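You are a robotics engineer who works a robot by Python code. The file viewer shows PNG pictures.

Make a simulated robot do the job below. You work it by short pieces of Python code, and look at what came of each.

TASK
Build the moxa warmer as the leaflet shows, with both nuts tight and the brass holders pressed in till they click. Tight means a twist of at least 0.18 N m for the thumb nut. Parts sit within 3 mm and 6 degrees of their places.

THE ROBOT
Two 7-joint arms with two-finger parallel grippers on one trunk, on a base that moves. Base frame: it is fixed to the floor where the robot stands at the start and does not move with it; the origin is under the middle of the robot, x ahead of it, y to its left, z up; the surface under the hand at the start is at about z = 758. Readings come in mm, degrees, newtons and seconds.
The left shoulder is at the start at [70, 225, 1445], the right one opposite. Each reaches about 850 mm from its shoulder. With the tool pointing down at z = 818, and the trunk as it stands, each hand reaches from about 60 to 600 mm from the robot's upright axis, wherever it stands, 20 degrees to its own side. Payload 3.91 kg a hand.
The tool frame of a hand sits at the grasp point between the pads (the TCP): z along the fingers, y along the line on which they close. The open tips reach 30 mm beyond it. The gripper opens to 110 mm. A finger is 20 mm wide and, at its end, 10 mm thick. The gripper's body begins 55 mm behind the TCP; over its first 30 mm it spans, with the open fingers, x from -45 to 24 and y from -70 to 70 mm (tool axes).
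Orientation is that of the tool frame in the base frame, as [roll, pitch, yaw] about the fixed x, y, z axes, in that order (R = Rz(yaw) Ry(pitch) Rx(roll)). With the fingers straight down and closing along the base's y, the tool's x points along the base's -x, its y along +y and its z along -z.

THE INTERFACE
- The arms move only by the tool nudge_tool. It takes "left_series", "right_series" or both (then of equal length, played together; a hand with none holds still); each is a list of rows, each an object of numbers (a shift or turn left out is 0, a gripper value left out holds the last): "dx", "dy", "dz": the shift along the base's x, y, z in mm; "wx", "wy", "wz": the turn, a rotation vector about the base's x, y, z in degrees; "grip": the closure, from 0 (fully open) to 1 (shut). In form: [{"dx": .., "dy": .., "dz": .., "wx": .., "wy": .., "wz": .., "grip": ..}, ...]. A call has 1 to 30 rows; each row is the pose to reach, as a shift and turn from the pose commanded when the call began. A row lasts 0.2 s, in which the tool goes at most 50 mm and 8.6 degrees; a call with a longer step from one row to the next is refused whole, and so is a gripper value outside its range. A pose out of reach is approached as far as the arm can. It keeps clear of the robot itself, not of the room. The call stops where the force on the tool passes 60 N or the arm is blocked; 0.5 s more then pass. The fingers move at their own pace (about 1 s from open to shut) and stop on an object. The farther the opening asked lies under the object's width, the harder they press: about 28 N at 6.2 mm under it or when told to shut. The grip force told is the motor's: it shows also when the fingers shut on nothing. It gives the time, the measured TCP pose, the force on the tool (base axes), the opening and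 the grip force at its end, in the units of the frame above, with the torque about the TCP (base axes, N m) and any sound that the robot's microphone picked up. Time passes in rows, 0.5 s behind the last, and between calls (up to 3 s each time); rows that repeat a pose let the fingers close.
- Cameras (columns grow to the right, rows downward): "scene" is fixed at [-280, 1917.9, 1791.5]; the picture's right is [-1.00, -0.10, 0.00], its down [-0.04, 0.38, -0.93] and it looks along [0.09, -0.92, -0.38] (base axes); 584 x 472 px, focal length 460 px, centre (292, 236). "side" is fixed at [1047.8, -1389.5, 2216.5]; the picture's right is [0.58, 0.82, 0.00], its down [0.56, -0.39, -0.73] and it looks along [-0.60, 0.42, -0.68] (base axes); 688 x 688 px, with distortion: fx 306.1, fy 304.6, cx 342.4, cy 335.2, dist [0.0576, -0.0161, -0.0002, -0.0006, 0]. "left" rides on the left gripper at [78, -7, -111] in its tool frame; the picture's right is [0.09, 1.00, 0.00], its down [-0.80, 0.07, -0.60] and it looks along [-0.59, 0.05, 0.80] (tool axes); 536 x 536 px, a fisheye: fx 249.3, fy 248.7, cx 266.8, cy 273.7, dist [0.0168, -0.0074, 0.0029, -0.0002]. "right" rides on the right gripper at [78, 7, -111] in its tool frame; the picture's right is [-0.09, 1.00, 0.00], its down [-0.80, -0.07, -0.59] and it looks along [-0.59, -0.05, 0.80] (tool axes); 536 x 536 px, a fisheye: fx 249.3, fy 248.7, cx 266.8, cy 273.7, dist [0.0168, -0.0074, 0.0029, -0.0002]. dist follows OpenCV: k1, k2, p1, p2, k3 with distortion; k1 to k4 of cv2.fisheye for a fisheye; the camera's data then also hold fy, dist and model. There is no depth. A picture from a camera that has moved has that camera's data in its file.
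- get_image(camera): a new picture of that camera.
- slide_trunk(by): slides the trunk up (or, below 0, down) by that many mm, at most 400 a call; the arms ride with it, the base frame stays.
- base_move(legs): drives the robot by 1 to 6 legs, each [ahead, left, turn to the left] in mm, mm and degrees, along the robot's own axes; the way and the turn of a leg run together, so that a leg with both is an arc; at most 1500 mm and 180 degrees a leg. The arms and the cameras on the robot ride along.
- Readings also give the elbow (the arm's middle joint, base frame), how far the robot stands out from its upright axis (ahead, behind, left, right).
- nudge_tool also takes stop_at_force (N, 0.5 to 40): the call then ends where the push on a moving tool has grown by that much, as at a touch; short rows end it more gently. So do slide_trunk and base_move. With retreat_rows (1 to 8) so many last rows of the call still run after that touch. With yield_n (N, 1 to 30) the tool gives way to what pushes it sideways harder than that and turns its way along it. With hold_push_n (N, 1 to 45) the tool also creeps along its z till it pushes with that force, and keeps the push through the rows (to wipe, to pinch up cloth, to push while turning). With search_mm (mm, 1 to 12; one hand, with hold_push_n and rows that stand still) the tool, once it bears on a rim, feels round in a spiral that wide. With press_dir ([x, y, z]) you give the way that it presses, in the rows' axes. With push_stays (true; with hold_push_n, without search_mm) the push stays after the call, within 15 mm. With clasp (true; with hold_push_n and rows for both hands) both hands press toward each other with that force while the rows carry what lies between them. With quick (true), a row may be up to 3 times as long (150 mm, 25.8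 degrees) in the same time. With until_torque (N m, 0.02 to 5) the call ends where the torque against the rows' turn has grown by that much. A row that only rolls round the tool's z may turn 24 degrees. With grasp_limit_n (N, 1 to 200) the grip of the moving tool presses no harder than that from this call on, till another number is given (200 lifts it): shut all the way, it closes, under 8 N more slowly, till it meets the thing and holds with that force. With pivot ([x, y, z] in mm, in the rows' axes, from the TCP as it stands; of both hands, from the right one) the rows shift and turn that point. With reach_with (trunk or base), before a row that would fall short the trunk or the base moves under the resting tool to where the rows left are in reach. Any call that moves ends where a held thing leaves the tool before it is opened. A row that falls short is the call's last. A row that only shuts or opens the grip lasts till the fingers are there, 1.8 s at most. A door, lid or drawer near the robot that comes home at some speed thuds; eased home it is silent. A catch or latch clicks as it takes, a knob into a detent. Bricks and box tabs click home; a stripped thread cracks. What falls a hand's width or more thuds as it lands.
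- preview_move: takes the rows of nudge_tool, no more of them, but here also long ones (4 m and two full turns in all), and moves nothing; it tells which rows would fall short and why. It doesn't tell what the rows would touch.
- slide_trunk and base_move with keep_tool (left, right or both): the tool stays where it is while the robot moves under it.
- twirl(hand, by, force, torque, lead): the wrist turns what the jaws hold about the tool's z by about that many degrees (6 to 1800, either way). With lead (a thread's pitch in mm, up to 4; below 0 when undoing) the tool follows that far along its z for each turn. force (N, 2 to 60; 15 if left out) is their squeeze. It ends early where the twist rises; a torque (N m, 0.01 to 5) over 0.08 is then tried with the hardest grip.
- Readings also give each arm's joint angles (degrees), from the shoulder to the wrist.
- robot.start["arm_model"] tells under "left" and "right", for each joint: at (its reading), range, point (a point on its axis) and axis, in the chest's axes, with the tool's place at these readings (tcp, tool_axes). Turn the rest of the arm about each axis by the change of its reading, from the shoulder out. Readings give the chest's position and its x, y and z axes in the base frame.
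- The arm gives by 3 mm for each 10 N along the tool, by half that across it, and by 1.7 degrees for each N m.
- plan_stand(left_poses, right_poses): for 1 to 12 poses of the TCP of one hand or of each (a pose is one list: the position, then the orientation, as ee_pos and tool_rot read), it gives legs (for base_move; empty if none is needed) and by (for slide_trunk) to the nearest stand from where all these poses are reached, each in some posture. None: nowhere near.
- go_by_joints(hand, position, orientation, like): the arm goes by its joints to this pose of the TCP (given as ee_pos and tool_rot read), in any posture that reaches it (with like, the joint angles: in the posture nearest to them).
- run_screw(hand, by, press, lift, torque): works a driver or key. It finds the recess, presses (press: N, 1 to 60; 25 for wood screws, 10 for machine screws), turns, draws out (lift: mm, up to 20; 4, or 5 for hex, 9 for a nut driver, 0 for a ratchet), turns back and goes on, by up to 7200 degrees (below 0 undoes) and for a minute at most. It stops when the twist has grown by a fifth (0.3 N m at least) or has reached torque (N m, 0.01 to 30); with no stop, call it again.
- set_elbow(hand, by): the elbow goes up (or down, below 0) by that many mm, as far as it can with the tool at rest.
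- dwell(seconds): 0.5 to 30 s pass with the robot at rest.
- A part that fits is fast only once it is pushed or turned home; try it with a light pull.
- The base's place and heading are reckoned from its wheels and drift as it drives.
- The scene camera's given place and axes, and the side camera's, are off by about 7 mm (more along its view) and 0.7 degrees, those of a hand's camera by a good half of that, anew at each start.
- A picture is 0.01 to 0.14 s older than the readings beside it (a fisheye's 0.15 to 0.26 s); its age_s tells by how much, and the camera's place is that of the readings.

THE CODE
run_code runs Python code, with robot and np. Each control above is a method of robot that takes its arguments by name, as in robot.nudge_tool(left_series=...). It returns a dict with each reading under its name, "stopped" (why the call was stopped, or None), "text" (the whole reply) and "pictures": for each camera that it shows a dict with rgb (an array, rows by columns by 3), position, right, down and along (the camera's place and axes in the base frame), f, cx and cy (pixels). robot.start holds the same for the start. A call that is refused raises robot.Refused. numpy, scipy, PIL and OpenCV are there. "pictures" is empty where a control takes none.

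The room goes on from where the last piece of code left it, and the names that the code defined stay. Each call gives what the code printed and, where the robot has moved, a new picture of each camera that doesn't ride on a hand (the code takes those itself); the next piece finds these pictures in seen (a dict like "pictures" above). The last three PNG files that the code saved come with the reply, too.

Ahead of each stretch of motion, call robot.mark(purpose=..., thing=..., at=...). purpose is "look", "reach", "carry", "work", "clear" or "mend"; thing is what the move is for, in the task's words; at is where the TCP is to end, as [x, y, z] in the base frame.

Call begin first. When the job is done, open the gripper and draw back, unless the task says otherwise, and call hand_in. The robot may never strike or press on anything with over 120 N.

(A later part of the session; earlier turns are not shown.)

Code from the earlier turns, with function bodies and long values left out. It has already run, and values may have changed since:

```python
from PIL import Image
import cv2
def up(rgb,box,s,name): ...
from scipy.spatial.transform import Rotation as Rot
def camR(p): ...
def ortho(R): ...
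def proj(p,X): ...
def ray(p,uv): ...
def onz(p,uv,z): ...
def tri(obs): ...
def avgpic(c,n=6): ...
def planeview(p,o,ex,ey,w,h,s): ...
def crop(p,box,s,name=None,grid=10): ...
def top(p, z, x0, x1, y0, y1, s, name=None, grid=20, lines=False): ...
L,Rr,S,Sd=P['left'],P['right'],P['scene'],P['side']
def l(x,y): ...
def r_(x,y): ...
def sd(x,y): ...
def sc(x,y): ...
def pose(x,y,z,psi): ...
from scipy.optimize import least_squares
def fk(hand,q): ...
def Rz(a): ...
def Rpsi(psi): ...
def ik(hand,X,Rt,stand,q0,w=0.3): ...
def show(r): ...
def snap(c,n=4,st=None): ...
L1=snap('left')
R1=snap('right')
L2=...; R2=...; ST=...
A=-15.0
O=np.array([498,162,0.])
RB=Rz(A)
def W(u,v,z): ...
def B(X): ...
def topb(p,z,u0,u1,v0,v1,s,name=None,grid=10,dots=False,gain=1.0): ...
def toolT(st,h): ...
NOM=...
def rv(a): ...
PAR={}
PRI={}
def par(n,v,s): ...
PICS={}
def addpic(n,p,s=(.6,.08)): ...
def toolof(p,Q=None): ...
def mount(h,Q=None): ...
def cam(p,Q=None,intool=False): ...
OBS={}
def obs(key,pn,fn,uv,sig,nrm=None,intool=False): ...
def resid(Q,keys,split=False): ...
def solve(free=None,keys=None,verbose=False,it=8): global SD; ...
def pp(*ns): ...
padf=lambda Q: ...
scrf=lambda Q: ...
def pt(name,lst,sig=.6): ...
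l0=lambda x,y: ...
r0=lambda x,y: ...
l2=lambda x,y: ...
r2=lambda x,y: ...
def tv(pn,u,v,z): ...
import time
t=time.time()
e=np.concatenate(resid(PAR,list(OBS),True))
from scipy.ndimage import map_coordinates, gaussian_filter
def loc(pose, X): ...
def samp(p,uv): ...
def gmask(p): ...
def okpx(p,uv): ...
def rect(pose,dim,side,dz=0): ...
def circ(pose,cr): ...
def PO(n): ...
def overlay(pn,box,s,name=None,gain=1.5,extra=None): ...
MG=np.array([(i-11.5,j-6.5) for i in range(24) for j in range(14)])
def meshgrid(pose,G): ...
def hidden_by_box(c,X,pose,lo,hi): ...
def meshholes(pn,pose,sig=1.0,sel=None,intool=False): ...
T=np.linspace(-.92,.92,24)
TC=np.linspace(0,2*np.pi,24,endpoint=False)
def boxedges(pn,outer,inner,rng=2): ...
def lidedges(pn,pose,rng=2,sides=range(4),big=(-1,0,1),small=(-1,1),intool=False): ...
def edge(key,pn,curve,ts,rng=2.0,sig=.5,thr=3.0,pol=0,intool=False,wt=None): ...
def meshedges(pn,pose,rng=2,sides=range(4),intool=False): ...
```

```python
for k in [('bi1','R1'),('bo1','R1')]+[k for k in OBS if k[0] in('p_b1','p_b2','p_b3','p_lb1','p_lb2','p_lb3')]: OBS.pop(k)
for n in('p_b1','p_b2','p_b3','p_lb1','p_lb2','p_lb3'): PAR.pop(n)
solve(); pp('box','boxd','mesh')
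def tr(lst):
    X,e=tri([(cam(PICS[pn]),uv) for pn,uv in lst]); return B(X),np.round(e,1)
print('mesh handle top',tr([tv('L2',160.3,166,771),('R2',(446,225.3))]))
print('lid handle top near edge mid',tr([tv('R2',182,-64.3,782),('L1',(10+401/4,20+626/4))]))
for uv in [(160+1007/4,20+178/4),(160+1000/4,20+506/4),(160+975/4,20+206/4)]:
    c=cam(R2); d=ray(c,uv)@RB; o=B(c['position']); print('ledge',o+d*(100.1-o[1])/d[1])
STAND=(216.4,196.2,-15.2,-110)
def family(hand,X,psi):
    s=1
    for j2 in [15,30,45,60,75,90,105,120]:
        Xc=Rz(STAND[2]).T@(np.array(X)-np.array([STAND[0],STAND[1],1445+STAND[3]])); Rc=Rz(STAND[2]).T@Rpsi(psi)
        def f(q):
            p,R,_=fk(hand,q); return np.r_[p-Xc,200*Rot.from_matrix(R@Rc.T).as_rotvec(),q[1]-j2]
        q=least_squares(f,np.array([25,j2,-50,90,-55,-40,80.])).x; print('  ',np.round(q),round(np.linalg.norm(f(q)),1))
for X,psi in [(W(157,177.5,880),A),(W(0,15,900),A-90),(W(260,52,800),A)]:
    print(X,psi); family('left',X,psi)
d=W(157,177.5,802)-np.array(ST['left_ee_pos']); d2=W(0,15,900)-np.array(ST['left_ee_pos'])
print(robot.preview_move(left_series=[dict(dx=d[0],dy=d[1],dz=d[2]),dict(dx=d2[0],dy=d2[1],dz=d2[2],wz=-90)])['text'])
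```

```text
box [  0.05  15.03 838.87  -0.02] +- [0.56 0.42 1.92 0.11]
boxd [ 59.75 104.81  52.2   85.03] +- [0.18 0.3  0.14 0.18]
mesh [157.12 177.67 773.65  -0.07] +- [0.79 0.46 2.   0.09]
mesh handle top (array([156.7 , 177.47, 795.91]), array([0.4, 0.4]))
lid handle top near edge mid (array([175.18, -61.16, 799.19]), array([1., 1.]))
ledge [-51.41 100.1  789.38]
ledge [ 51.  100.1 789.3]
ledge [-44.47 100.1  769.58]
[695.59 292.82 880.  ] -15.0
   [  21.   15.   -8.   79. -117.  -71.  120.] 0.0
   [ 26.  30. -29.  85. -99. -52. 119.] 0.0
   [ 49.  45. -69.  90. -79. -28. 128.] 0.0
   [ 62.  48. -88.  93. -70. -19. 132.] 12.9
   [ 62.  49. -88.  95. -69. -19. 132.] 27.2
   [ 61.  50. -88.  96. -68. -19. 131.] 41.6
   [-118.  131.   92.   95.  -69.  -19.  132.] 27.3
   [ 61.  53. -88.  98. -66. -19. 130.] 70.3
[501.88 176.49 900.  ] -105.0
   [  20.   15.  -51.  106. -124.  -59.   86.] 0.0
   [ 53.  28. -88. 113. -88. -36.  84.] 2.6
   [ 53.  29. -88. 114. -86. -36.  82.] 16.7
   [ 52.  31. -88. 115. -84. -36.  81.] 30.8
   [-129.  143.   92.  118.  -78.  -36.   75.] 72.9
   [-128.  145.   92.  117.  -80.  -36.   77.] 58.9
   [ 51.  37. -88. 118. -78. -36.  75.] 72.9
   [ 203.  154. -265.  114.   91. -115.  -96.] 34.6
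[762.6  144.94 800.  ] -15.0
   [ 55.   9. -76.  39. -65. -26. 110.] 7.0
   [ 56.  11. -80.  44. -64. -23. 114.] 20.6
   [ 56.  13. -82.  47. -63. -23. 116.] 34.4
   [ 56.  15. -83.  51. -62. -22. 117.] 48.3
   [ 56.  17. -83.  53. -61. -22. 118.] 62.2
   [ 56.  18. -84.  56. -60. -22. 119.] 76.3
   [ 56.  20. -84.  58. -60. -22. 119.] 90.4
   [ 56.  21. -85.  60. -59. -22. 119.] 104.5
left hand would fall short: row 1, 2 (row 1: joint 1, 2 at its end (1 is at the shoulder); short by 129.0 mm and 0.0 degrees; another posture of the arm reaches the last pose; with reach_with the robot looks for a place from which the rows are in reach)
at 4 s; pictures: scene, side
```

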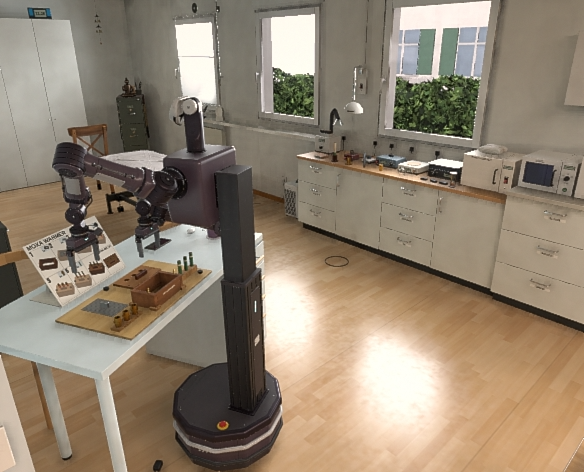

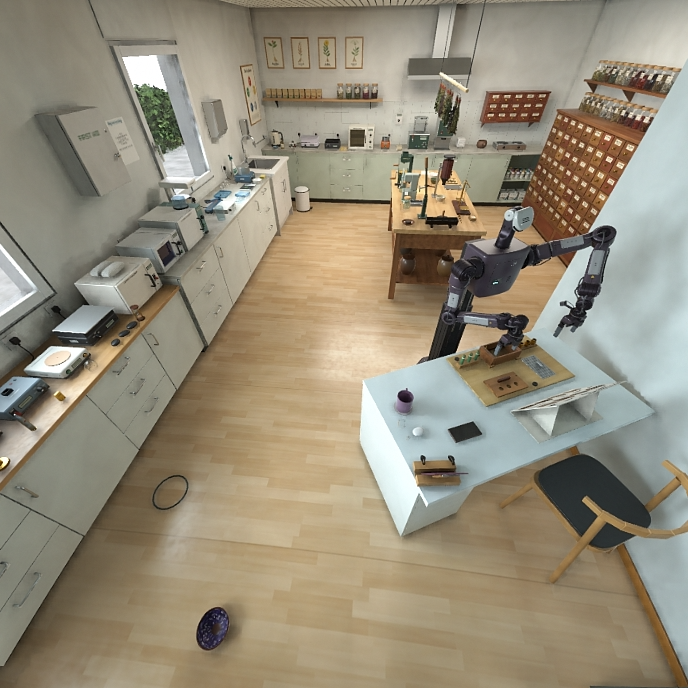

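```python
def fkw(hand,q):
    p,R,pts=fk(hand,q); Rb=Rz(STAND[2]); o=np.array([STAND[0]+4,STAND[1],1445+STAND[3]]); return Rb@p+o,Rb@R,pts@Rb.T+o
q0=np.array(ST['left_joint angles'])
for g in ([80,40,-105,90,-62,-10,135],[6,5,-10,101,0,-100,10]):
    q,e,mg,el=ik('left',W(157,177.5,890),Rpsi(A),STAND,np.array(g,float)); print(np.round(q),e,mg,el)
    for s in np.linspace(0,1,7):
        p,R,pts=fkw('left',q0+(q-q0)*s); print('   ',np.round(p),np.round(R[:,2],2),np.round(pts[3]))
    for X,psi in [(W(157,177.5,803),A),(W(0,15,920),A-90),(W(0,15,820),A-90),(W(260,52,800),A),(W(260,52,860),A),(W(-24,110,920),A),(W(-24,110,880),A),(W(-4,285,830),A),(W(-4,185,940),A),(W(23,-37,940),A),(W(23,-37,880),A)]:
        q2,e,mg,el=ik('left',X,Rpsi(psi),STAND,q); print(np.round(B(X)),np.round(q2),round(e,1),round(mg),np.round(el))
```

```text
[  73.   46. -103.   95.  -66.  -13.  137.] 0.011427808995274536 17.720592490281987 [ 595.39  534.87 1269.2 ]
    [ 691.  368. 1037.] [ 0.01 -0.   -1.  ] [ 554.  556. 1474.]
    [ 721.  490. 1049.] [ 0.11  0.01 -0.99] [ 488.  626. 1460.]
    [ 702.  542. 1010.] [ 0.12 -0.05 -0.99] [ 443.  669. 1403.]
    [679. 510. 946.] [ 0.05 -0.16 -0.98] [ 438.  679. 1327.]
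    [669. 423. 898.] [-0.03 -0.24 -0.97] [ 475.  654. 1265.]
    [671. 336. 881.] [-0.09 -0.19 -0.98] [ 538.  603. 1242.]
    [700. 293. 890.] [ 0. -0. -1.] [ 599.  535. 1269.]
[157. 177. 803.] [ 52.  41. -86.  80. -62. -23. 122.] 0.0 22 [ 570.  520. 1191.]
[  0.  15. 920.] [  86.   19. -120.  119.  -64.  -18.   97.] 0.0 20 [ 637.  398. 1307.]
[  0.  15. 820.] [  60.   24. -109.  102.  -64.  -33.   76.] 0.0 20 [ 598.  431. 1189.]
[260.  52. 800.] [ 54.   7. -71.  36. -66. -30. 107.] 0.0 18 [ 582.  347. 1166.]
[260.  52. 860.] [ 69.  13. -97.  53. -69.  -9. 130.] 0.0 15 [ 618.  368. 1230.]
[-24. 110. 920.] [  74.   46. -111.  130.  -71.  -29.  171.] 0.0 1 [ 594.  536. 1267.]
[-24. 110. 880.] [  60.   48. -103.  123.  -70.  -36.  161.] 0.0 11 [ 571.  547. 1223.]
[ -4. 285. 830.] [ 19.  74. -64. 112. -53. -29. 113.] 0.0 31 [ 452.  658. 1247.]
[ -4. 185. 940.] [  73.   66. -105.  132.  -71.  -25.  153.] 0.0 12 [ 536.  616. 1291.]
[ 23. -37. 940.] [ 63.  21. -90. 108. -84. -25. 172.] 21.9 0 [ 608.  413. 1205.]
[ 23. -37. 880.] [ 56.  17. -92. 100. -83. -34. 172.] 0.1 0 [ 589.  396. 1170.]
[   0.    5.  -10.  100.   28. -101.  -17.] 0.009716525753681537 13.919479706699192 [ 365.19  411.33 1036.79]
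    [ 691.  368. 1037.] [ 0.01 -0.   -1.  ] [ 554.  556. 1474.]
    [ 792.  396. 1061.] [ 0.44 -0.21 -0.87] [ 498.  637. 1420.]
    [ 855.  463. 1082.] [ 0.77 -0.12 -0.63] [ 441.  678. 1334.]
    [ 864.  534. 1060.] [ 0.84  0.17 -0.51] [ 396.  672. 1233.]
    [826. 549. 989.] [ 0.67  0.4  -0.62] [ 370.  618. 1137.]
    [767. 465. 910.] [ 0.35  0.34 -0.87] [ 364.  526. 1066.]
    [700. 293. 890.] [ 0.  0. -1.] [ 369.  411. 1037.]
[157. 177. 803.] [  2.   3.   4.  84. -43. -85.  39.] 0.0 26 [ 373.  405. 1037.]
[  0.  15. 920.] [ -11.   17.  -45.  123.   20. -104.  -62.] 0.0 11 [ 321.  478. 1047.]
[  0.  15. 820.] [-16.  12. -39. 107.  14. -87. -63.] 0.0 28 [ 288.  462. 1047.]
[260.  52. 800.] [ 31.   1. -21.  48. -45. -73.  61.] 0.0 24 [ 505.  348. 1090.]
[260.  52. 860.] [ 26.  -3.  -9.  62. -46. -89.  56.] 0.0 20 [ 479.  334. 1077.]
[-24. 110. 920.] [ -24.   26.  -34.  132.   39. -100.    3.] 0.0 12 [ 280.  537. 1078.]
[-24. 110. 880.] [-26.  21. -32. 125.  41. -93.  -3.] 0.0 19 [ 257.  517. 1074.]
[ -4. 285. 830.] [-23.  -8.  14. 112.  46. -87. -61.] 0.0 15 [ 232.  382. 1055.]
[ -4. 185. 940.] [ -29.   19.  -14.  134.   39. -104.  -16.] 0.0 10 [ 246.  515. 1076.]
[ 23. -37. 940.] [  -2.   10.  -49.  116.   16. -109.   35.] 0.0 6 [ 351.  427. 1037.]
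[ 23. -37. 880.] [ -5.  10. -49. 108.  19. -99.  30.] 0.0 16 [ 337.  431. 1037.]
at 4 s; pictures: none, as the robot has not moved
```

```python
X=W(157,177.6,875)
robot.mark(purpose='reach',thing='mesh',at=W(157,177.6,804).tolist())
try:
    ST=robot.go_by_joints(hand='left',position=X.tolist(),orientation=[180,0,180+A-0.05],like=[70,45,-101,93,-65,-15,135]); show(ST)
    L3=addpic('L3',snap('left')); crop(L3,(0,0,536,340),2.2,'a.png',50)
except robot.Refused as e: print('refused',e)
```

```text
time: 9.6
left_ee_pos: [694.6, 291.5, 875.2]
left_tool_rot: [180.0, 0.1, 165.1]
left_wrist_force: [0.5, 0.2, -0.6]
left_wrist_torque: [0.0, 0.02, 0.04]
left_finger_gap: 109.9
left_finger_force: 0.0
left_joint angles: [68.0, 46.5, -97.5, 94.4, -67.2, -16.9, 135.8]
left_elbow: [594.2, 538.3, 1249.8]
right_ee_pos: [566.7, 60.9, 961.3]
right_tool_rot: [-179.9, -0.1, 164.8]
right_wrist_force: [0.5, -0.5, 0.4]
right_wrist_torque: [0.02, 0.0, -0.01]
right_finger_gap: 110.2
right_finger_force: 0.1
right_joint angles: [-0.9, 1.3, -32.4, 113.8, 1.4, -112.3, 31.1]
right_elbow: [236.2, -39.9, 1033.1]
trunk travel left (down, up): [-830.0, 110.0]
robot x, y, heading: [211.9, 194.5, -15.0]
stands out: [513.0, 265.0, 502.0, 291.0]
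chest position: [221.3, 196.4, 1334.2]
chest axes: [[0.965, -0.2624, -0.0033], [0.2624, 0.965, -0.0011], [0.0034, 0.0002, 1.0]]
at 10 s; pictures: scene, side, a.png
```

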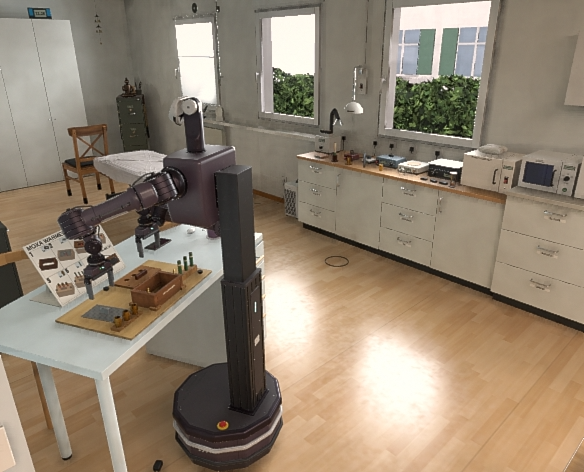

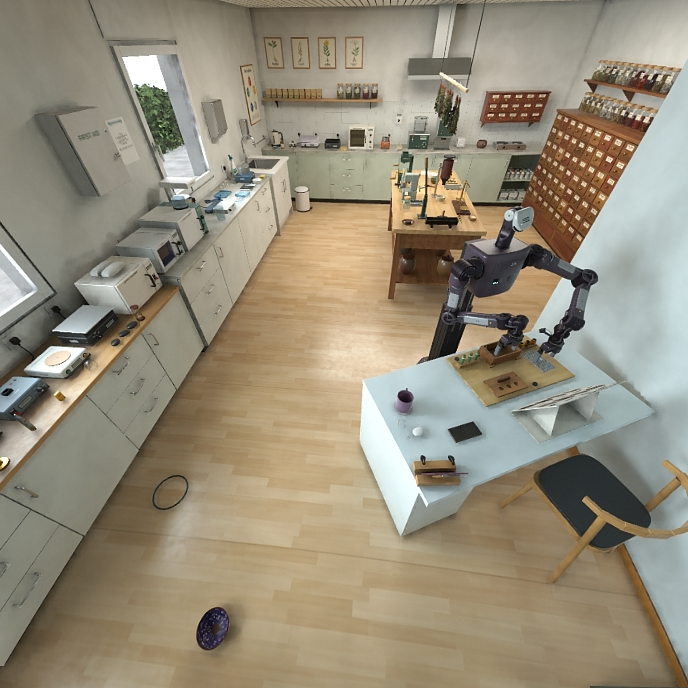

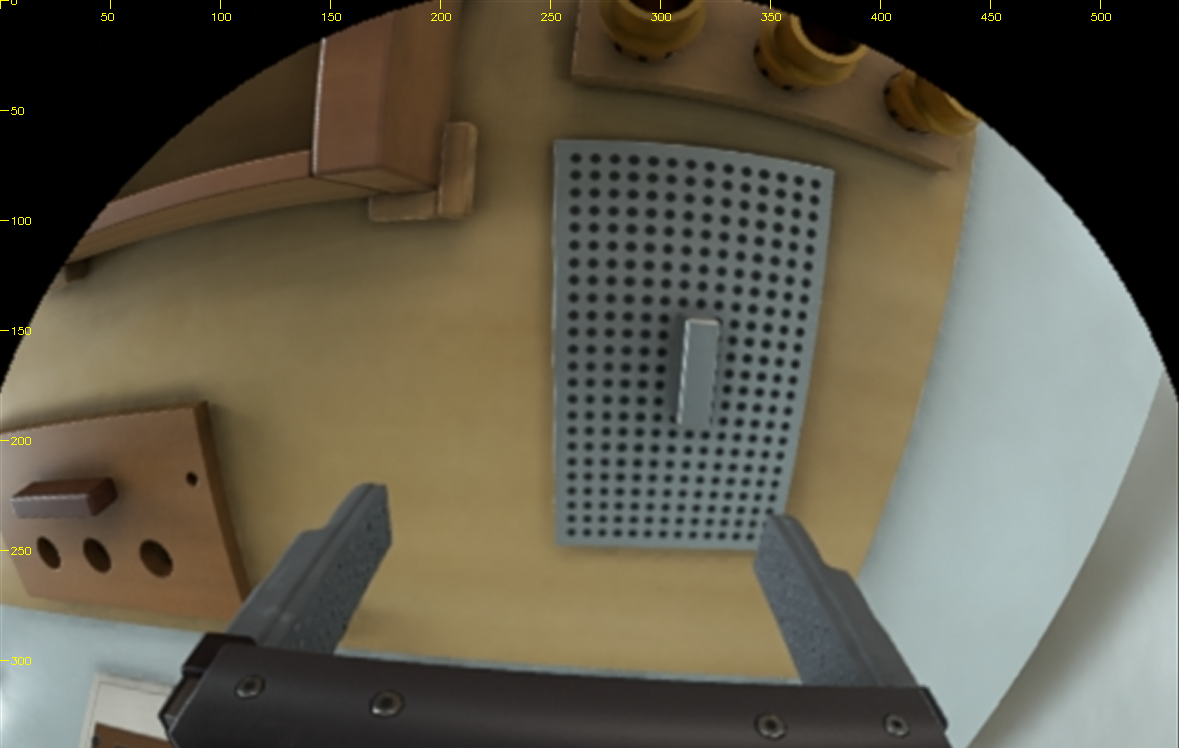

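```python
print({k:v for k,v in L3.items() if k not in('rgb','st','f32','mask')})
L3=addpic('L3',snap('left')); print({k:v for k,v in L3.items() if k not in('rgb','st','f32','mask')})
overlay('L3',(0,0,536,340),2.2,'a.png',1.2,extra=meshgrid(PO('mesh'),MG)(PAR));
```

```text
{'position': array([618.3, 305.7, 987.5]), 'right': array([0.17, 0.99, 0.  ]), 'down': array([ 0.79, -0.14,  0.59]), 'along': array([ 0.58, -0.1 , -0.81]), 'f': 249.3, 'cx': 266.8, 'cy': 273.7, 'fy': 248.7, 'dist': array([ 0.02, -0.01,  0.  , -0.  ]), 'model': 'fisheye', 'age_s': 0.191, 'cam': 'left', 'name': 'L3', 'T': (array([694.6, 291.5, 875.2]), array([[-0.97,  0.26,  0.  ],
       [ 0.26,  0.97, -0.  ],
       [-0.  ,  0.  , -1.  ]]))}
{'position': array([618.3, 305.7, 987.5]), 'right': array([0.17, 0.99, 0.  ]), 'down': array([ 0.79, -0.14,  0.59]), 'along': array([ 0.58, -0.1 , -0.81]), 'f': 249.3, 'cx': 266.8, 'cy': 273.7, 'fy': 248.7, 'dist': array([ 0.02, -0.01,  0.  , -0.  ]), 'model': 'fisheye', 'age_s': 0.191, 'cam': 'left', 'name': 'L3', 'T': (array([694.6, 291.5, 875.2]), array([[-0.97,  0.26,  0.  ],
       [ 0.26,  0.97, -0.  ],
       [-0.  ,  0.  , -1.  ]]))}
at 10 s; pictures: a.png
```

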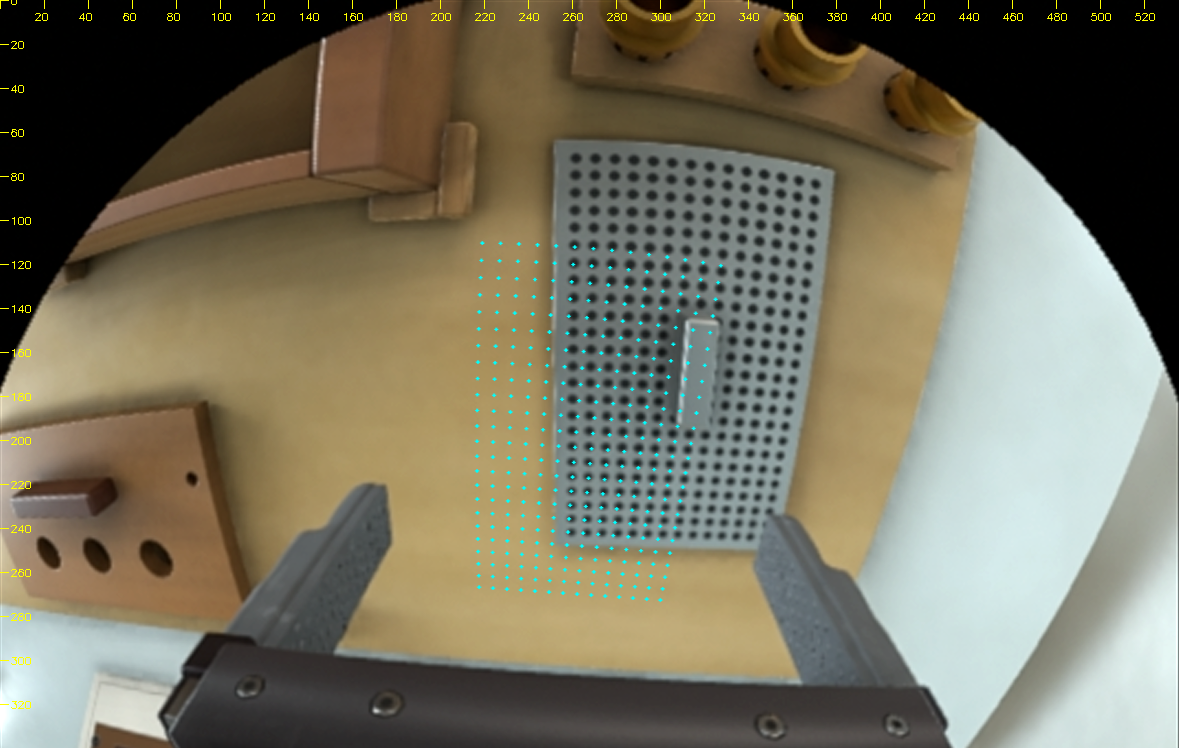

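```python
ST=robot.dwell(seconds=0.5); print(ST['left_ee_pos'],ST['left_tool_rot'],ST['left_wrist_force'],ST['right_ee_pos'],ST['time'])
L3=addpic('L3',snap('left')); print(L3['position'])
overlay('L3',(0,0,536,340),2.2,'a.png',1.2,extra=meshgrid(PO('mesh'),MG)(PAR));
```

```text
[694.8, 292.0, 875.3] [180.0, 0.1, 165.1] [0.3, 0.2, 0.1] [566.7, 61.0, 961.3] 10.2
[618.4 306.1 987.6]
at 10 s; pictures: scene, side, a.png
```

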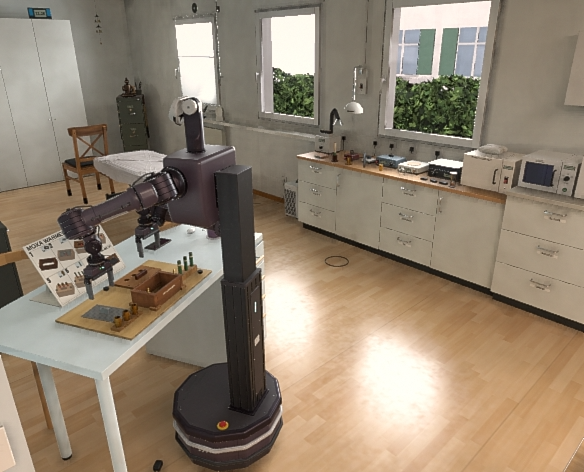

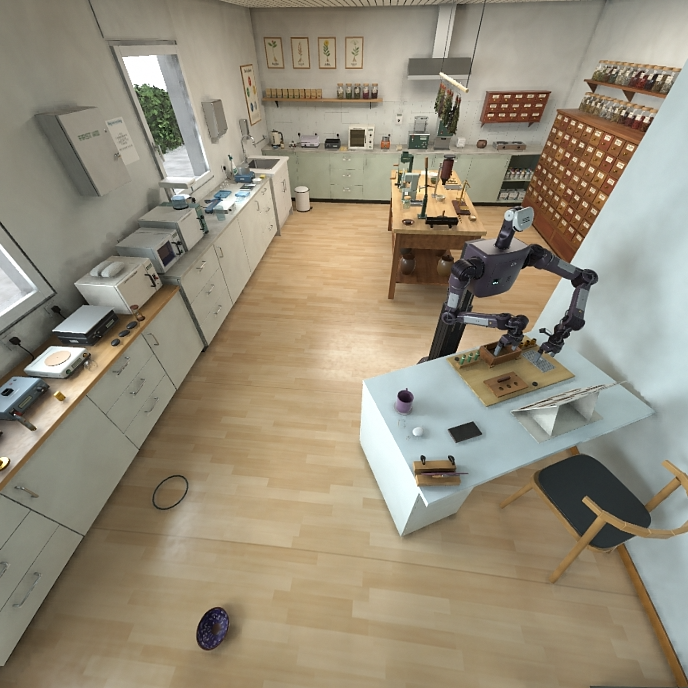

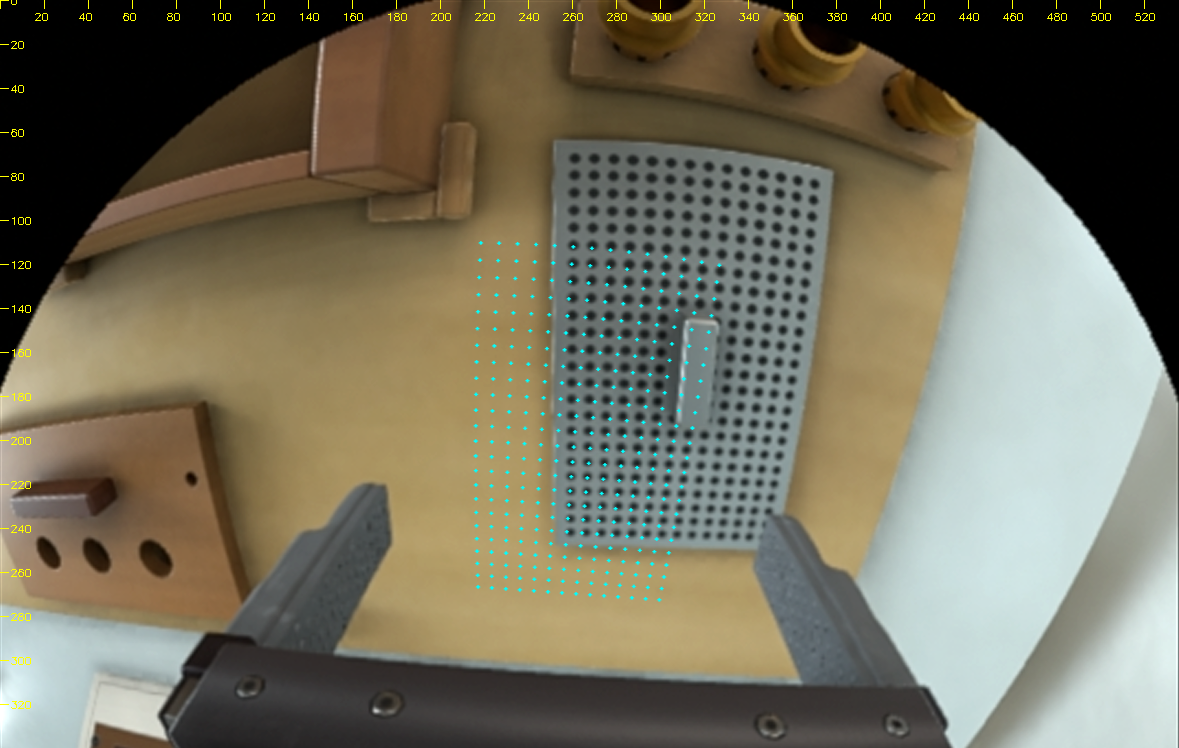

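```python
R3=addpic('R3',snap('right'))
t,R=toolT(ST,'left'); tips=np.array([t+R@np.array([x,y,z]) for x in(-10,10) for y in(-55,55) for z in(26,0,-25,-50)])
t2,R2_=toolT(ST,'right'); tips2=np.array([t2+R2_@np.array([x,y,z]) for x in(-10,10) for y in(-55,55) for z in(26,0,-25,-50)])
overlay('R3',(0,0,536,340),2.2,'a.png',1.2,extra=np.r_[tips,meshgrid(PO('mesh'),MG)(PAR)]);
def ov(p,X,box,s,name):
    im=crop(p,box,s,grid=20)
    for q in proj(p,X): cv2.circle(im,(int((q[0]-box[0])*s),int((q[1]-box[1])*s)),2,(0,255,255),-1)
    Image.fromarray(im).save(name)
mc=loc(PAR['mesh'],[(a*84,b*51,0) for a in(-1,1) for b in(-1,1)])
ov(avgpic('scene'),np.r_[tips,tips2,mc],(40,180,220,345),6,'b.png'); ov(avgpic('side'),np.r_[tips,tips2,mc],(440,270,620,410),6,'c.png')
c=cam(L3); uv=np.array([(554,140),(834,171),(555,547),(192,479),(156,558),(48,552),(311,176)])/2.2
X=np.r_[mc[:3],loc(PAR['lid'],[(-24.15,95.4,0),(23,52.2,0),(23,-52.2,0)]),loc(PAR['box'],[(59.7,85,0)])]
def f(d):
    Q=dict(PAR); Q['d_L3']=d; return (proj(cam(L3,Q),X)-uv).ravel()
s=least_squares(f,np.zeros(6)); print(s.x,s.fun)
print(fkw('left',ST['left_joint angles'])[:2])
```

```text
[-12.39 -33.66 -19.22   0.25 -22.41  -3.44] [-20.54   2.59  13.61   6.72 -12.93  -4.06   4.2   -1.4    9.25  -2.37
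   0.79   7.44   6.05  -5.54]
(array([693.41, 292.22, 878.94]), array([[-0.97,  0.26,  0.01],
       [ 0.26,  0.97,  0.  ],
       [-0.01,  0.  , -1.  ]]))
at 10 s; pictures: a.png, b.png, c.png
```

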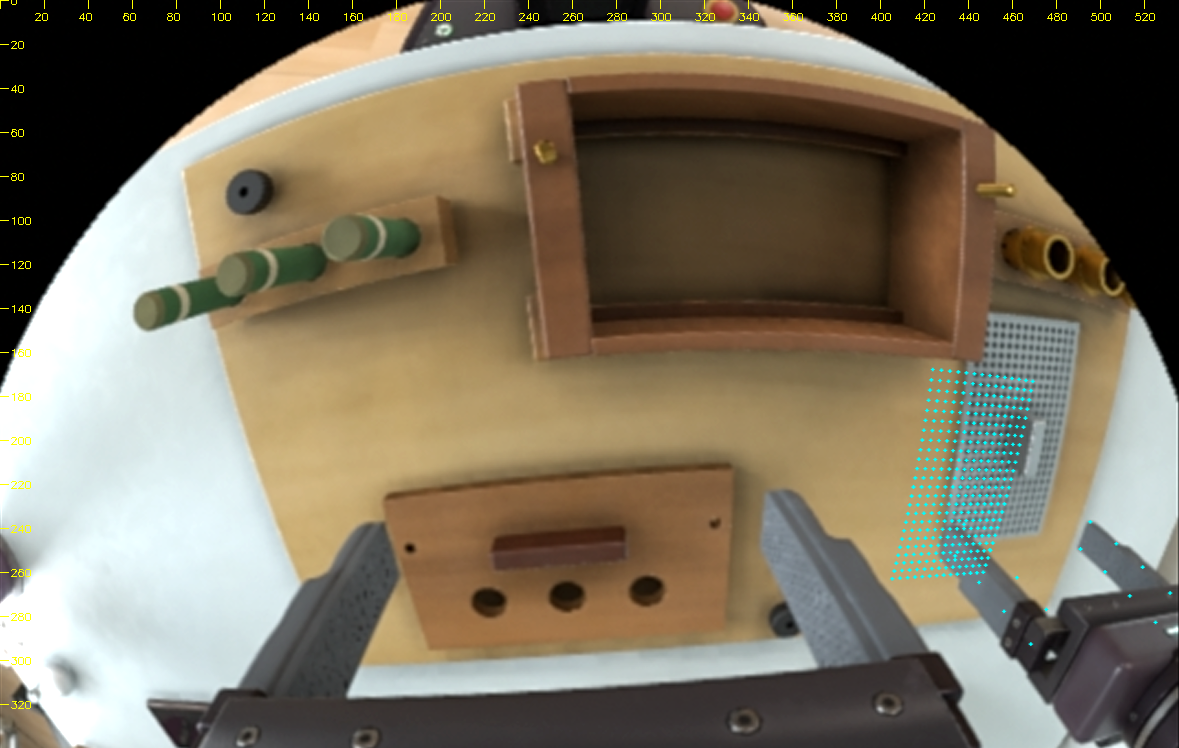

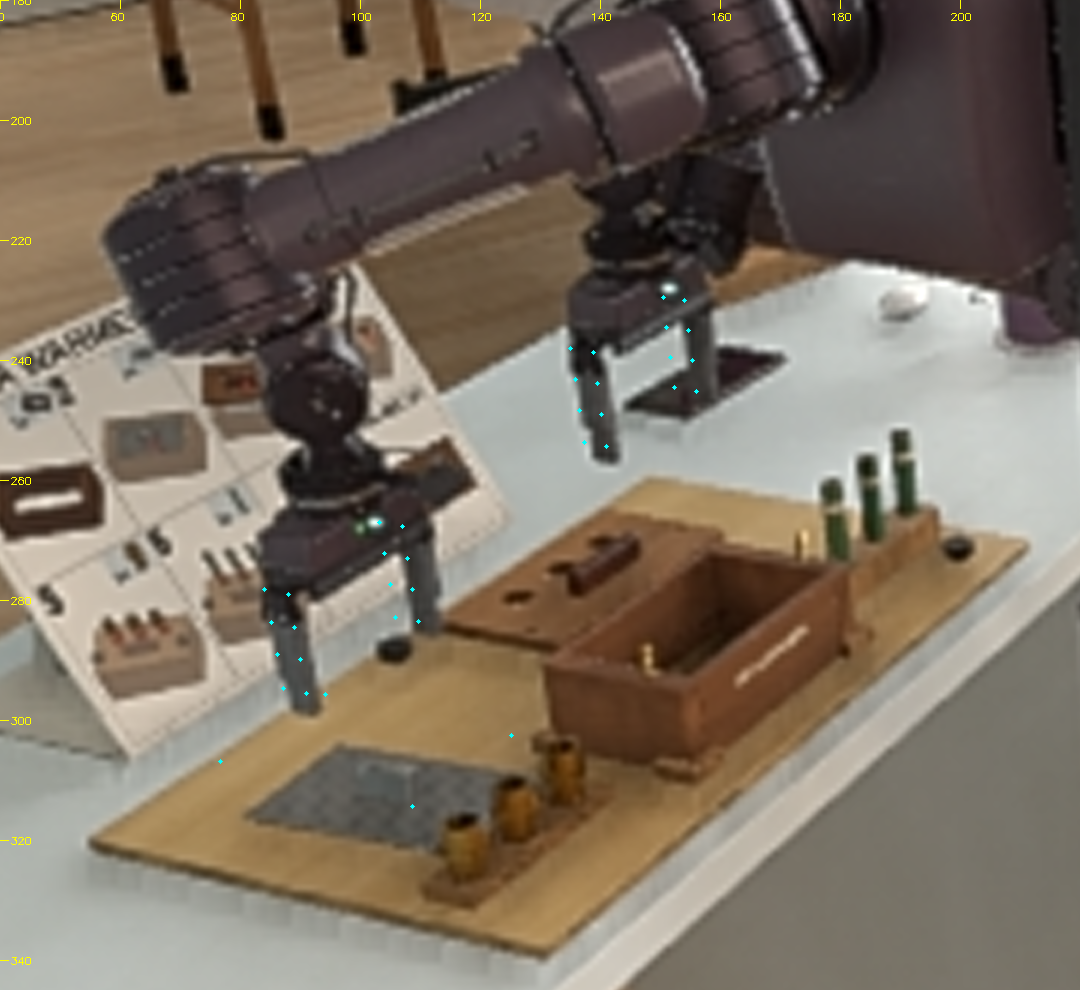

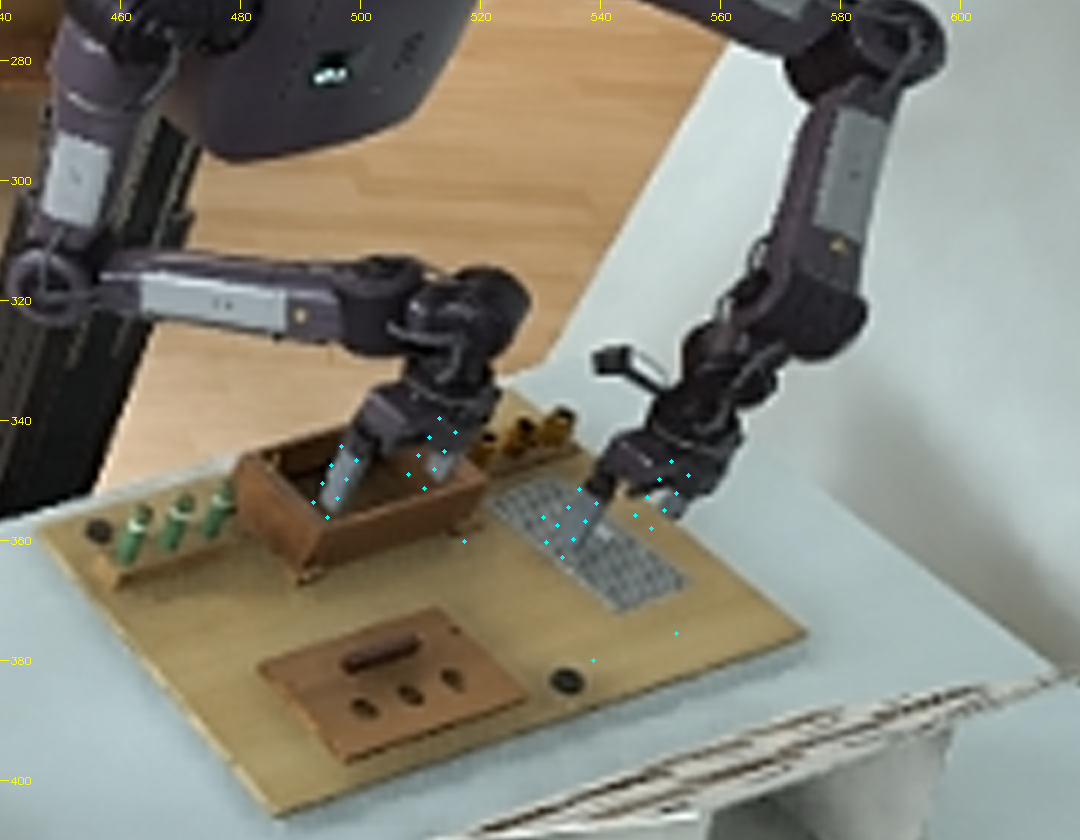

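```python
c=cam(L3); cs=np.array([B(onz(c,q,773.6)) for q in uv[:3]]); print(cs)
cen=(cs[1]+cs[2])/2; par('mesh2',[cen[0],cen[1],773.6,0],[20,20,20,3])
for i in range(2):
    meshedges('L3',PO('mesh2'),3); solve(['mesh2'],[k for k in OBS if k[1]=='L3'])
print(meshholes('L3',PO('mesh2'),sig=1.0))
boxedges('R3',[0,1,3],[0,1,2,3]); lidedges('R3',PO('lid'),sides=[1,2,3]); lidedges('L3',PO('lid'),sides=[1],small=()); boxedges('L3',[],[1,3])
for pn,ss in dict(L3=[1,3],R3=[1,2]).items():
    for s in ss: edge(f'bd{s}',pn,rect(PO('board'),lambda Q:Q['boardd'],s),T,2.5,1.2,thr=15,wt=(-1,0,1))
solve(); print(meshholes('R3',PO('mesh2'),sig=1.0,sel=lambda G:(G[:,0]>-5)&(G[:,0]<9)));print(meshholes('L3',PO('mesh2'),sig=1.0)); meshedges('L3',PO('mesh2'),2)
solve(); pp('mesh','mesh2','meshd','box','boxd','lid','lidd','board','m_left','m_right','pad','d_L3','d_R3')
overlay('L3',(120,0,420,270),4,'a.png');
```

```text
[[ 39.94 157.75 773.6 ]
 [ 32.81 260.51 773.6 ]
 [209.43 169.83 773.6 ]]
(np.int64(294), array([-0.07,  0.12,  0.  ]))
(np.int64(127), array([-0.33, -0.01,  0.  ]))
(np.int64(294), array([-0.,  0.,  0.]))
mesh [156.87 177.28 774.73  -0.07] +- [0.61 0.37 1.9  0.09]
mesh2 [119.87 214.72 774.94   4.06] +- [0.61 0.42 1.89 0.09]
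meshd [83.97 51.09  6.67  6.72  0.22  0.14] +- [0.21 0.15 0.01 0.01 0.14 0.12]
box [  0.16  14.97 839.74   0.03] +- [0.46 0.33 1.85 0.09]
boxd [ 59.6  104.63  52.08  84.91] +- [0.14 0.25 0.11 0.15]
lid [ 200.35 -100.32  782.01   -0.05] +- [2.93 0.47 1.91 0.1 ]
lidd [ 60.91 104.92 -24.08  95.19  22.92  52.03  11.66   2.96] +- [2.86 0.28 2.86 0.27 2.86 0.16 0.08 0.14]
board [ 95.39  14.63 768.7   -0.03] +- [0.64 0.49 2.08 0.09]
m_left [-4.05  2.84  0.11 -0.15  0.17  0.02] +- [0.37 0.15 1.78 0.05 0.09 0.07]
m_right [-2.64  2.59  1.27 -0.31  0.08 -0.15] +- [0.37 0.25 1.78 0.06 0.09 0.07]
pad [ 9.48 26.35 55.06] +- [0.11 1.83 0.2 ]
d_L3 [ 0.2   0.39 -0.68  0.07  0.02  0.05] +- [0.38 0.35 0.4  0.06 0.07 0.05]
d_R3 [-0.45  0.2  -0.24  0.    0.02 -0.01] +- [0.35 0.36 0.32 0.06 0.06 0.05]
at 10 s; pictures: a.png
```

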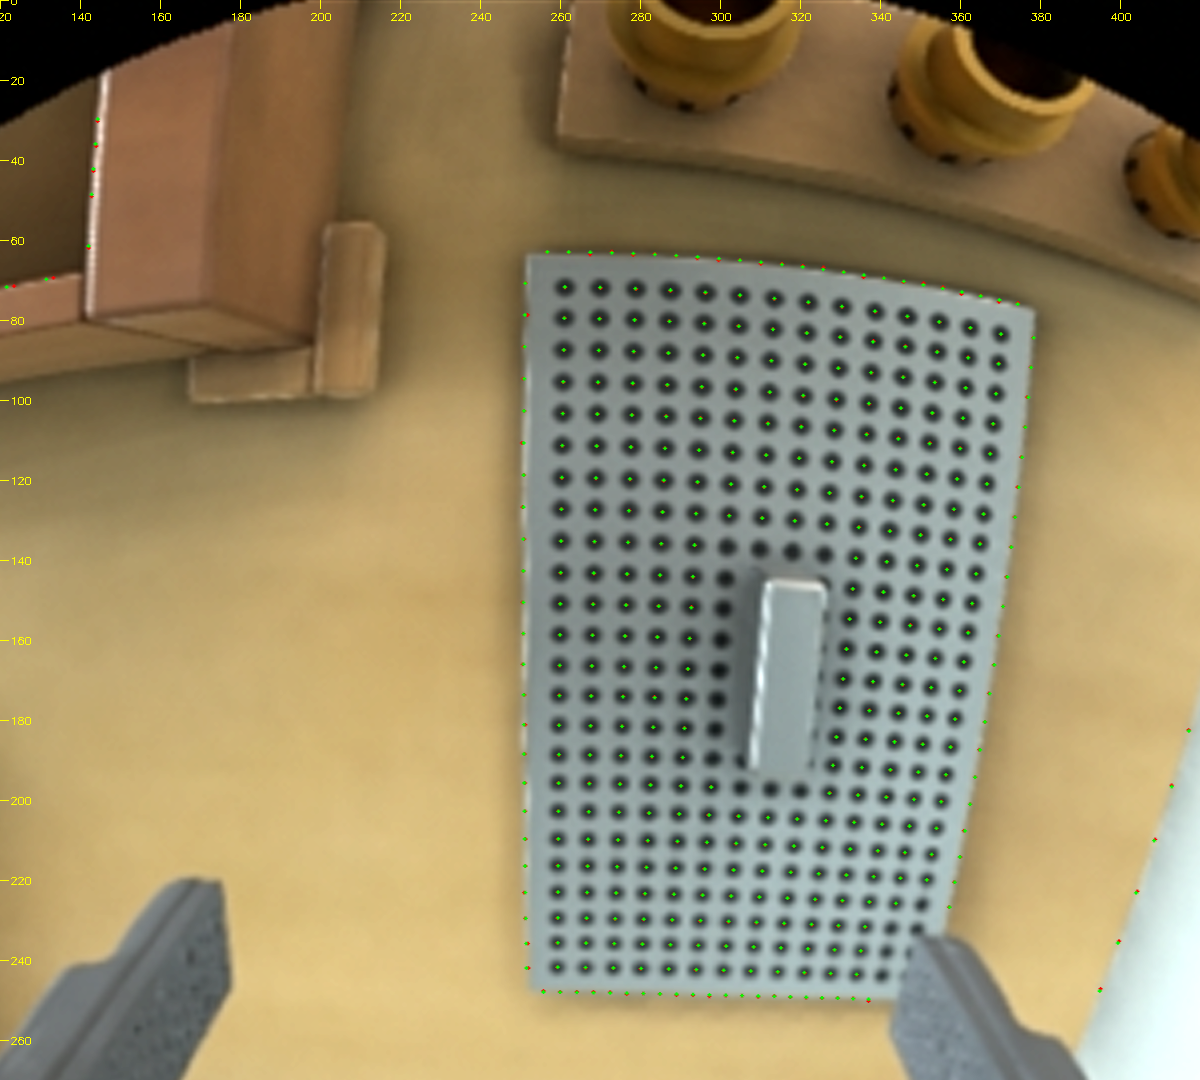

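```python
GAP={'left':110.,'right':110.}
def cur(h):
    for p in list(PICS.values())[::-1]:
        if p['cam']==h and p['st'] is ST: return toolof(p)
    return toolT(ST,h)
def rowof(d,w,gap=None):
    r=dict(dx=float(d[0]),dy=float(d[1]),dz=float(d[2]),wx=float(w[0]),wy=float(w[1]),wz=float(w[2]))
    if gap is not None: r['grip']=float(np.clip(1-gap/110,0,1))
    return r
def path(h,wps,v=38,wv=7.5,gap=None,n=None,rad=30,start=None):
    # wps: (X, psi or matrix or None)
    X0,Rc=start or cur(h); K=[np.zeros(6)]
    for X,o in wps:
        w=K[-1][3:] if o is None else Rot.from_matrix((Rpsi(o) if np.isscalar(o) else o)@Rc.T).as_rotvec(degrees=True)
        K.append(np.r_[np.array(X)-X0,w])
    D=[K[0]]
    for i in range(1,len(K)-1):
        la=np.linalg.norm((K[i]-K[i-1])[:3]); lb=np.linalg.norm((K[i+1]-K[i])[:3])
        a=K[i]+(K[i-1]-K[i])*min(.5,rad/max(la,1e-6)); b=K[i]+(K[i+1]-K[i])*min(.5,rad/max(lb,1e-6))
        D+=[(1-t)**2*a+2*t*(1-t)*K[i]+t*t*b for t in np.linspace(0,1,12)]
    D=np.array(D+[K[-1]]); dd=np.diff(D,axis=0)
    s=np.r_[0,np.cumsum(np.maximum(np.linalg.norm(dd[:,:3],axis=1)/v,np.linalg.norm(dd[:,3:],axis=1)/wv)+1e-9)]
    N=max(n or 0,int(np.ceil(s[-1]+1.8))); sp=np.minimum(1,np.minimum(np.arange(N)+1,N-np.arange(N))*.37)
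    q=np.cumsum(sp)/sp.sum()*s[-1]
    Y=np.stack([np.interp(q,s,D[:,j]) for j in range(6)],1)
    return [rowof(y[:3],y[3:],gap) for y in Y]
def brief(r,hs=('left','right')):
    print('t',r['time'],'stopped:',r['stopped'])
    for h in hs: print(' ',h,'uvz',B(r[h+'_ee_pos']),'rot',r[h+'_tool_rot'],'F(uvz)',np.array(r[h+'_wrist_force'])@RB,'T',np.array(r[h+'_wrist_torque'])@RB,'gap',r[h+'_finger_gap'],r[h+'_finger_force'],'q',r[h+'_joint angles'])
    for k,v in r.items():
        if k not in robot.start: print('  ',k,':',v)
def nudge(**kw):
    global ST
    ST=robot.nudge_tool(**kw); brief(ST,[h for h in('left','right') if h+'_series' in kw]); return ST
def prev(**kw):
    t=robot.preview_move(**kw)['text']; print('preview:',t); return 'would fall short' not in t
m=PAR['mesh2']
lr=path('left',[(W(m[0],m[1],850),A+m[3]),(W(m[0],m[1],806),None)],v=20,gap=34,rad=18)
rr=path('right',[(W(178,-125,945),A+65),(W(182,-100.3,885),A+90)],gap=40)
print(len(lr),len(rr)); N=max(len(lr),len(rr))
lr=path('left',[(W(m[0],m[1],850),A+m[3]),(W(m[0],m[1],806),None)],v=20,gap=34,rad=18,n=N)
if prev(left_series=lr,right_series=rr):
    robot.mark(purpose='reach',thing='mesh',at=W(m[0],m[1],806).tolist())
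    nudge(left_series=lr,right_series=rr)
    L4=addpic('L4',snap('left')); R4=addpic('R4',snap('right'))
    overlay('L4',(0,0,536,340),2.2,'a.png',1.2,extra=meshgrid(PO('mesh2'),MG)(PAR)); crop(R4,(0,0,536,340),2.2,'b.png',20)
```

```text
7 14
preview: right hand would fall short: row 2, 3, 4, 5, 6, 7, 8, 9, 10, 11, 12, 13, 14 (row 2: the arm would meet the robot's body; short by 4.0 mm and 3.0 degrees; another posture of the arm reaches the last pose; with reach_with the robot looks for a place from which the rows are in reach)
at 10 s; pictures: scene, side
```

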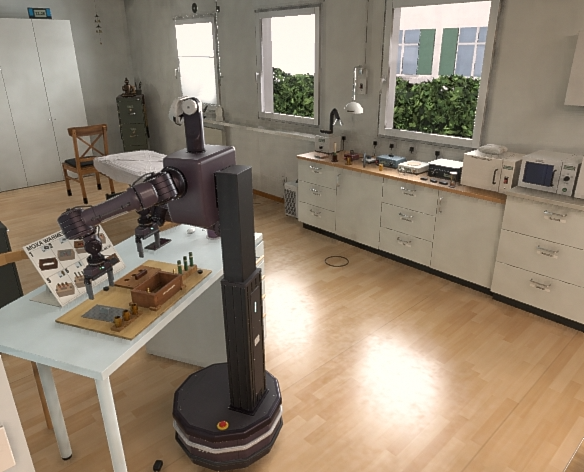

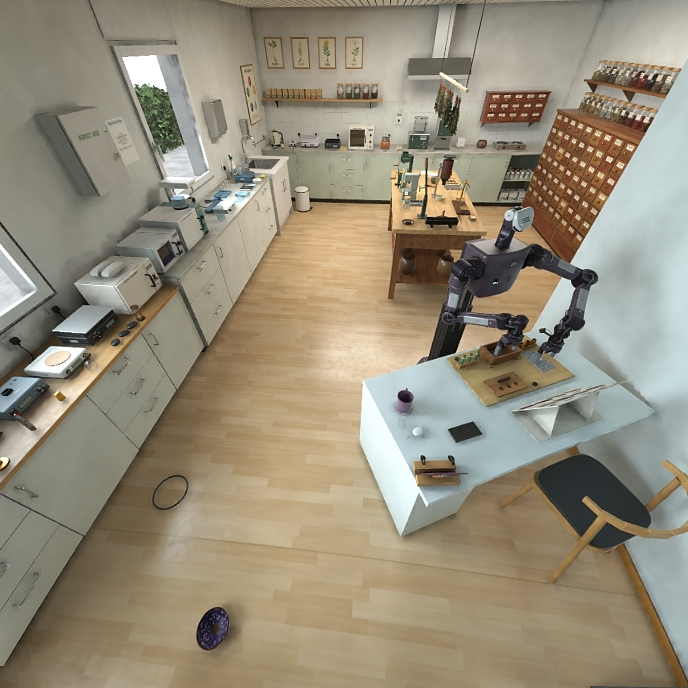

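```python
q0=np.array(ST['right_joint angles'])
for Xe in [W(182,-100,900),W(182,-130,950)]:
    q,e,mg,el=ik('right',Xe,Rpsi(A+90),STAND,np.array([80,30,-105,90,62,-10,60.])); print(np.round(q),e,mg,el)
    q,e,mg,el=ik('right',Xe,Rpsi(A+90),STAND,np.array([80,30,-105,90,-62,-10,60.])); print(np.round(q),e,mg,el)
    for s in np.linspace(0,1,9):
        p,R,pts=fkw('right',q0+(q-q0)*s); print('   ',np.round(B(p)),np.round(R[:,2]@RB,2),np.round(B(pts[3])))
for X,psi in [(W(182,-100,813),A+90),(W(-18,15,920),A+90),(W(-18,15,880),A+90),(W(-57,-245,800),A+30),(W(-57,-245,930),A+30),(W(-24,-80,920),A+30),(W(-24,-80,880),A+30),(W(-4,-257,870),A+60),(W(-4,-257,990),A+60),(W(23,67,1000),A+60),(W(23,67,920),A+60),(W(23,-37,1000),A+60)]:
    q2,e,mg,el=ik('right',X,Rpsi(psi),STAND,q); print(np.round(B(X)),np.round(q2),round(e,1),round(mg),np.round(B(el)))
prev(right_series=path('right',[(W(182,-110,900),A),(W(182,-100.3,860),A+90)],gap=40))
prev(right_series=path('right',[(W(182,-110,900),A-45),(W(182,-100.3,860),A-90)],gap=40))
```

```text
[  83.   16. -114.   82.  -64.   -3.   67.] 0.007164600654058179 20.232045680822417 [ 483.74 -177.9  1291.68]
[  83.   16. -114.   82.  -64.   -3.   67.] 0.007164656037377377 20.231776865024997 [ 483.74 -177.9  1291.68]
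    [ 90. -81. 964.] [ 0.  0. -1.] [-199. -262. 1035.]
    [144. -12. 993.] [ 0.32  0.07 -0.94] [-147. -269. 1042.]
    [ 167.   59. 1018.] [ 0.52  0.21 -0.83] [ -97. -276. 1058.]
    [ 164.  118. 1024.] [ 0.56  0.38 -0.73] [ -51. -284. 1082.]
    [ 147.  149. 1004.] [ 0.49  0.5  -0.71] [ -11. -292. 1113.]
    [134. 140. 964.] [ 0.36  0.52 -0.77] [  23. -301. 1152.]
    [137.  91. 921.] [ 0.23  0.43 -0.88] [  50. -310. 1195.]
    [157.   6. 895.] [ 0.11  0.23 -0.97] [  68. -320. 1242.]
    [186. -99. 900.] [ 0.  0. -1.] [  78. -331. 1292.]
[  93.   21. -117.   92.  -64.    2.   70.] 0.006249214947182386 20.190255285274034 [ 471.53 -204.81 1339.94]
[  93.   21. -117.   92.  -64.    2.   70.] 0.006249207669608661 20.19030552483582 [ 471.53 -204.81 1339.94]
    [ 90. -81. 964.] [ 0.  0. -1.] [-199. -262. 1035.]
    [ 151.  -12. 1006.] [ 0.36  0.08 -0.93] [-141. -272. 1043.]
    [ 175.   61. 1043.] [ 0.57  0.24 -0.79] [ -86. -283. 1063.]
    [ 169.  119. 1057.] [ 0.61  0.43 -0.67] [ -36. -295. 1093.]
    [ 149.  147. 1040.] [ 0.51  0.56 -0.65] [   6. -307. 1132.]
    [ 137.  133. 1000.] [ 0.37  0.57 -0.73] [  39. -319. 1178.]
    [142.  75. 958.] [ 0.23  0.46 -0.86] [  61. -332. 1230.]
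    [162. -18. 937.] [ 0.12  0.24 -0.96] [  73. -346. 1285.]
    [ 186. -129.  950.] [ 0.  0. -1.] [  73. -360. 1340.]
[ 182. -100.  813.] [  64.   14. -102.   66.  -63.  -15.   51.] 0.0 21 [  49. -320. 1204.]
[-18.  15. 920.] [  85.   -4. -116.  105.  -66.  -11.  108.] 0.0 18 [  80. -227. 1300.]
[-18.  15. 880.] [  75.   -3. -116.   99.  -67.  -18.  101.] 0.0 17 [  71. -235. 1252.]
[ -57. -245.  800.] [ 17.  58. -71. 114. -54. -48.  93.] 0.0 30 [-158. -510. 1168.]
[ -57. -245.  930.] [  70.   62. -109.  137.  -70.  -33.  131.] 0.0 7 [ -72. -524. 1274.]
[-24. -80. 920.] [  82.   15. -117.  120.  -68.  -20.  162.] 0.0 10 [  74. -330. 1286.]
[-24. -80. 880.] [  72.   17. -114.  113.  -69.  -27.  154.] 0.0 15 [  59. -340. 1238.]
[  -4. -257.  870.] [ 56.  60. -98. 121. -64. -33.  84.] 0.0 20 [ -81. -518. 1240.]
[  -4. -257.  990.] [  95.   62. -118.  138.  -72.  -15.  103.] 0.0 6 [ -60. -524. 1341.]
[  23.   67. 1000.] [  99.  -11. -111.   99.  -67.    6.  139.] 0.0 12 [  72. -193. 1375.]
[ 23.  67. 920.] [  82.  -10. -112.   89.  -69.   -8.  130.] 0.0 13 [  72. -195. 1287.]
[  23.  -37. 1000.] [ 102.    7. -115.  117.  -64.    1.  137.] 0.0 20 [  78. -287. 1392.]
preview: right hand would fall short: row 6, 7, 8, 9, 10, 11, 12, 13, 14, 15, 16, 17 (row 6: the arm would meet the robot's body; short by 6.0 mm and 7.0 degrees; another posture of the arm reaches the last pose; with reach_with the robot looks for a place from which the rows are in reach)
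preview: every row is in reach
at 10 s; pictures: scene, side
```

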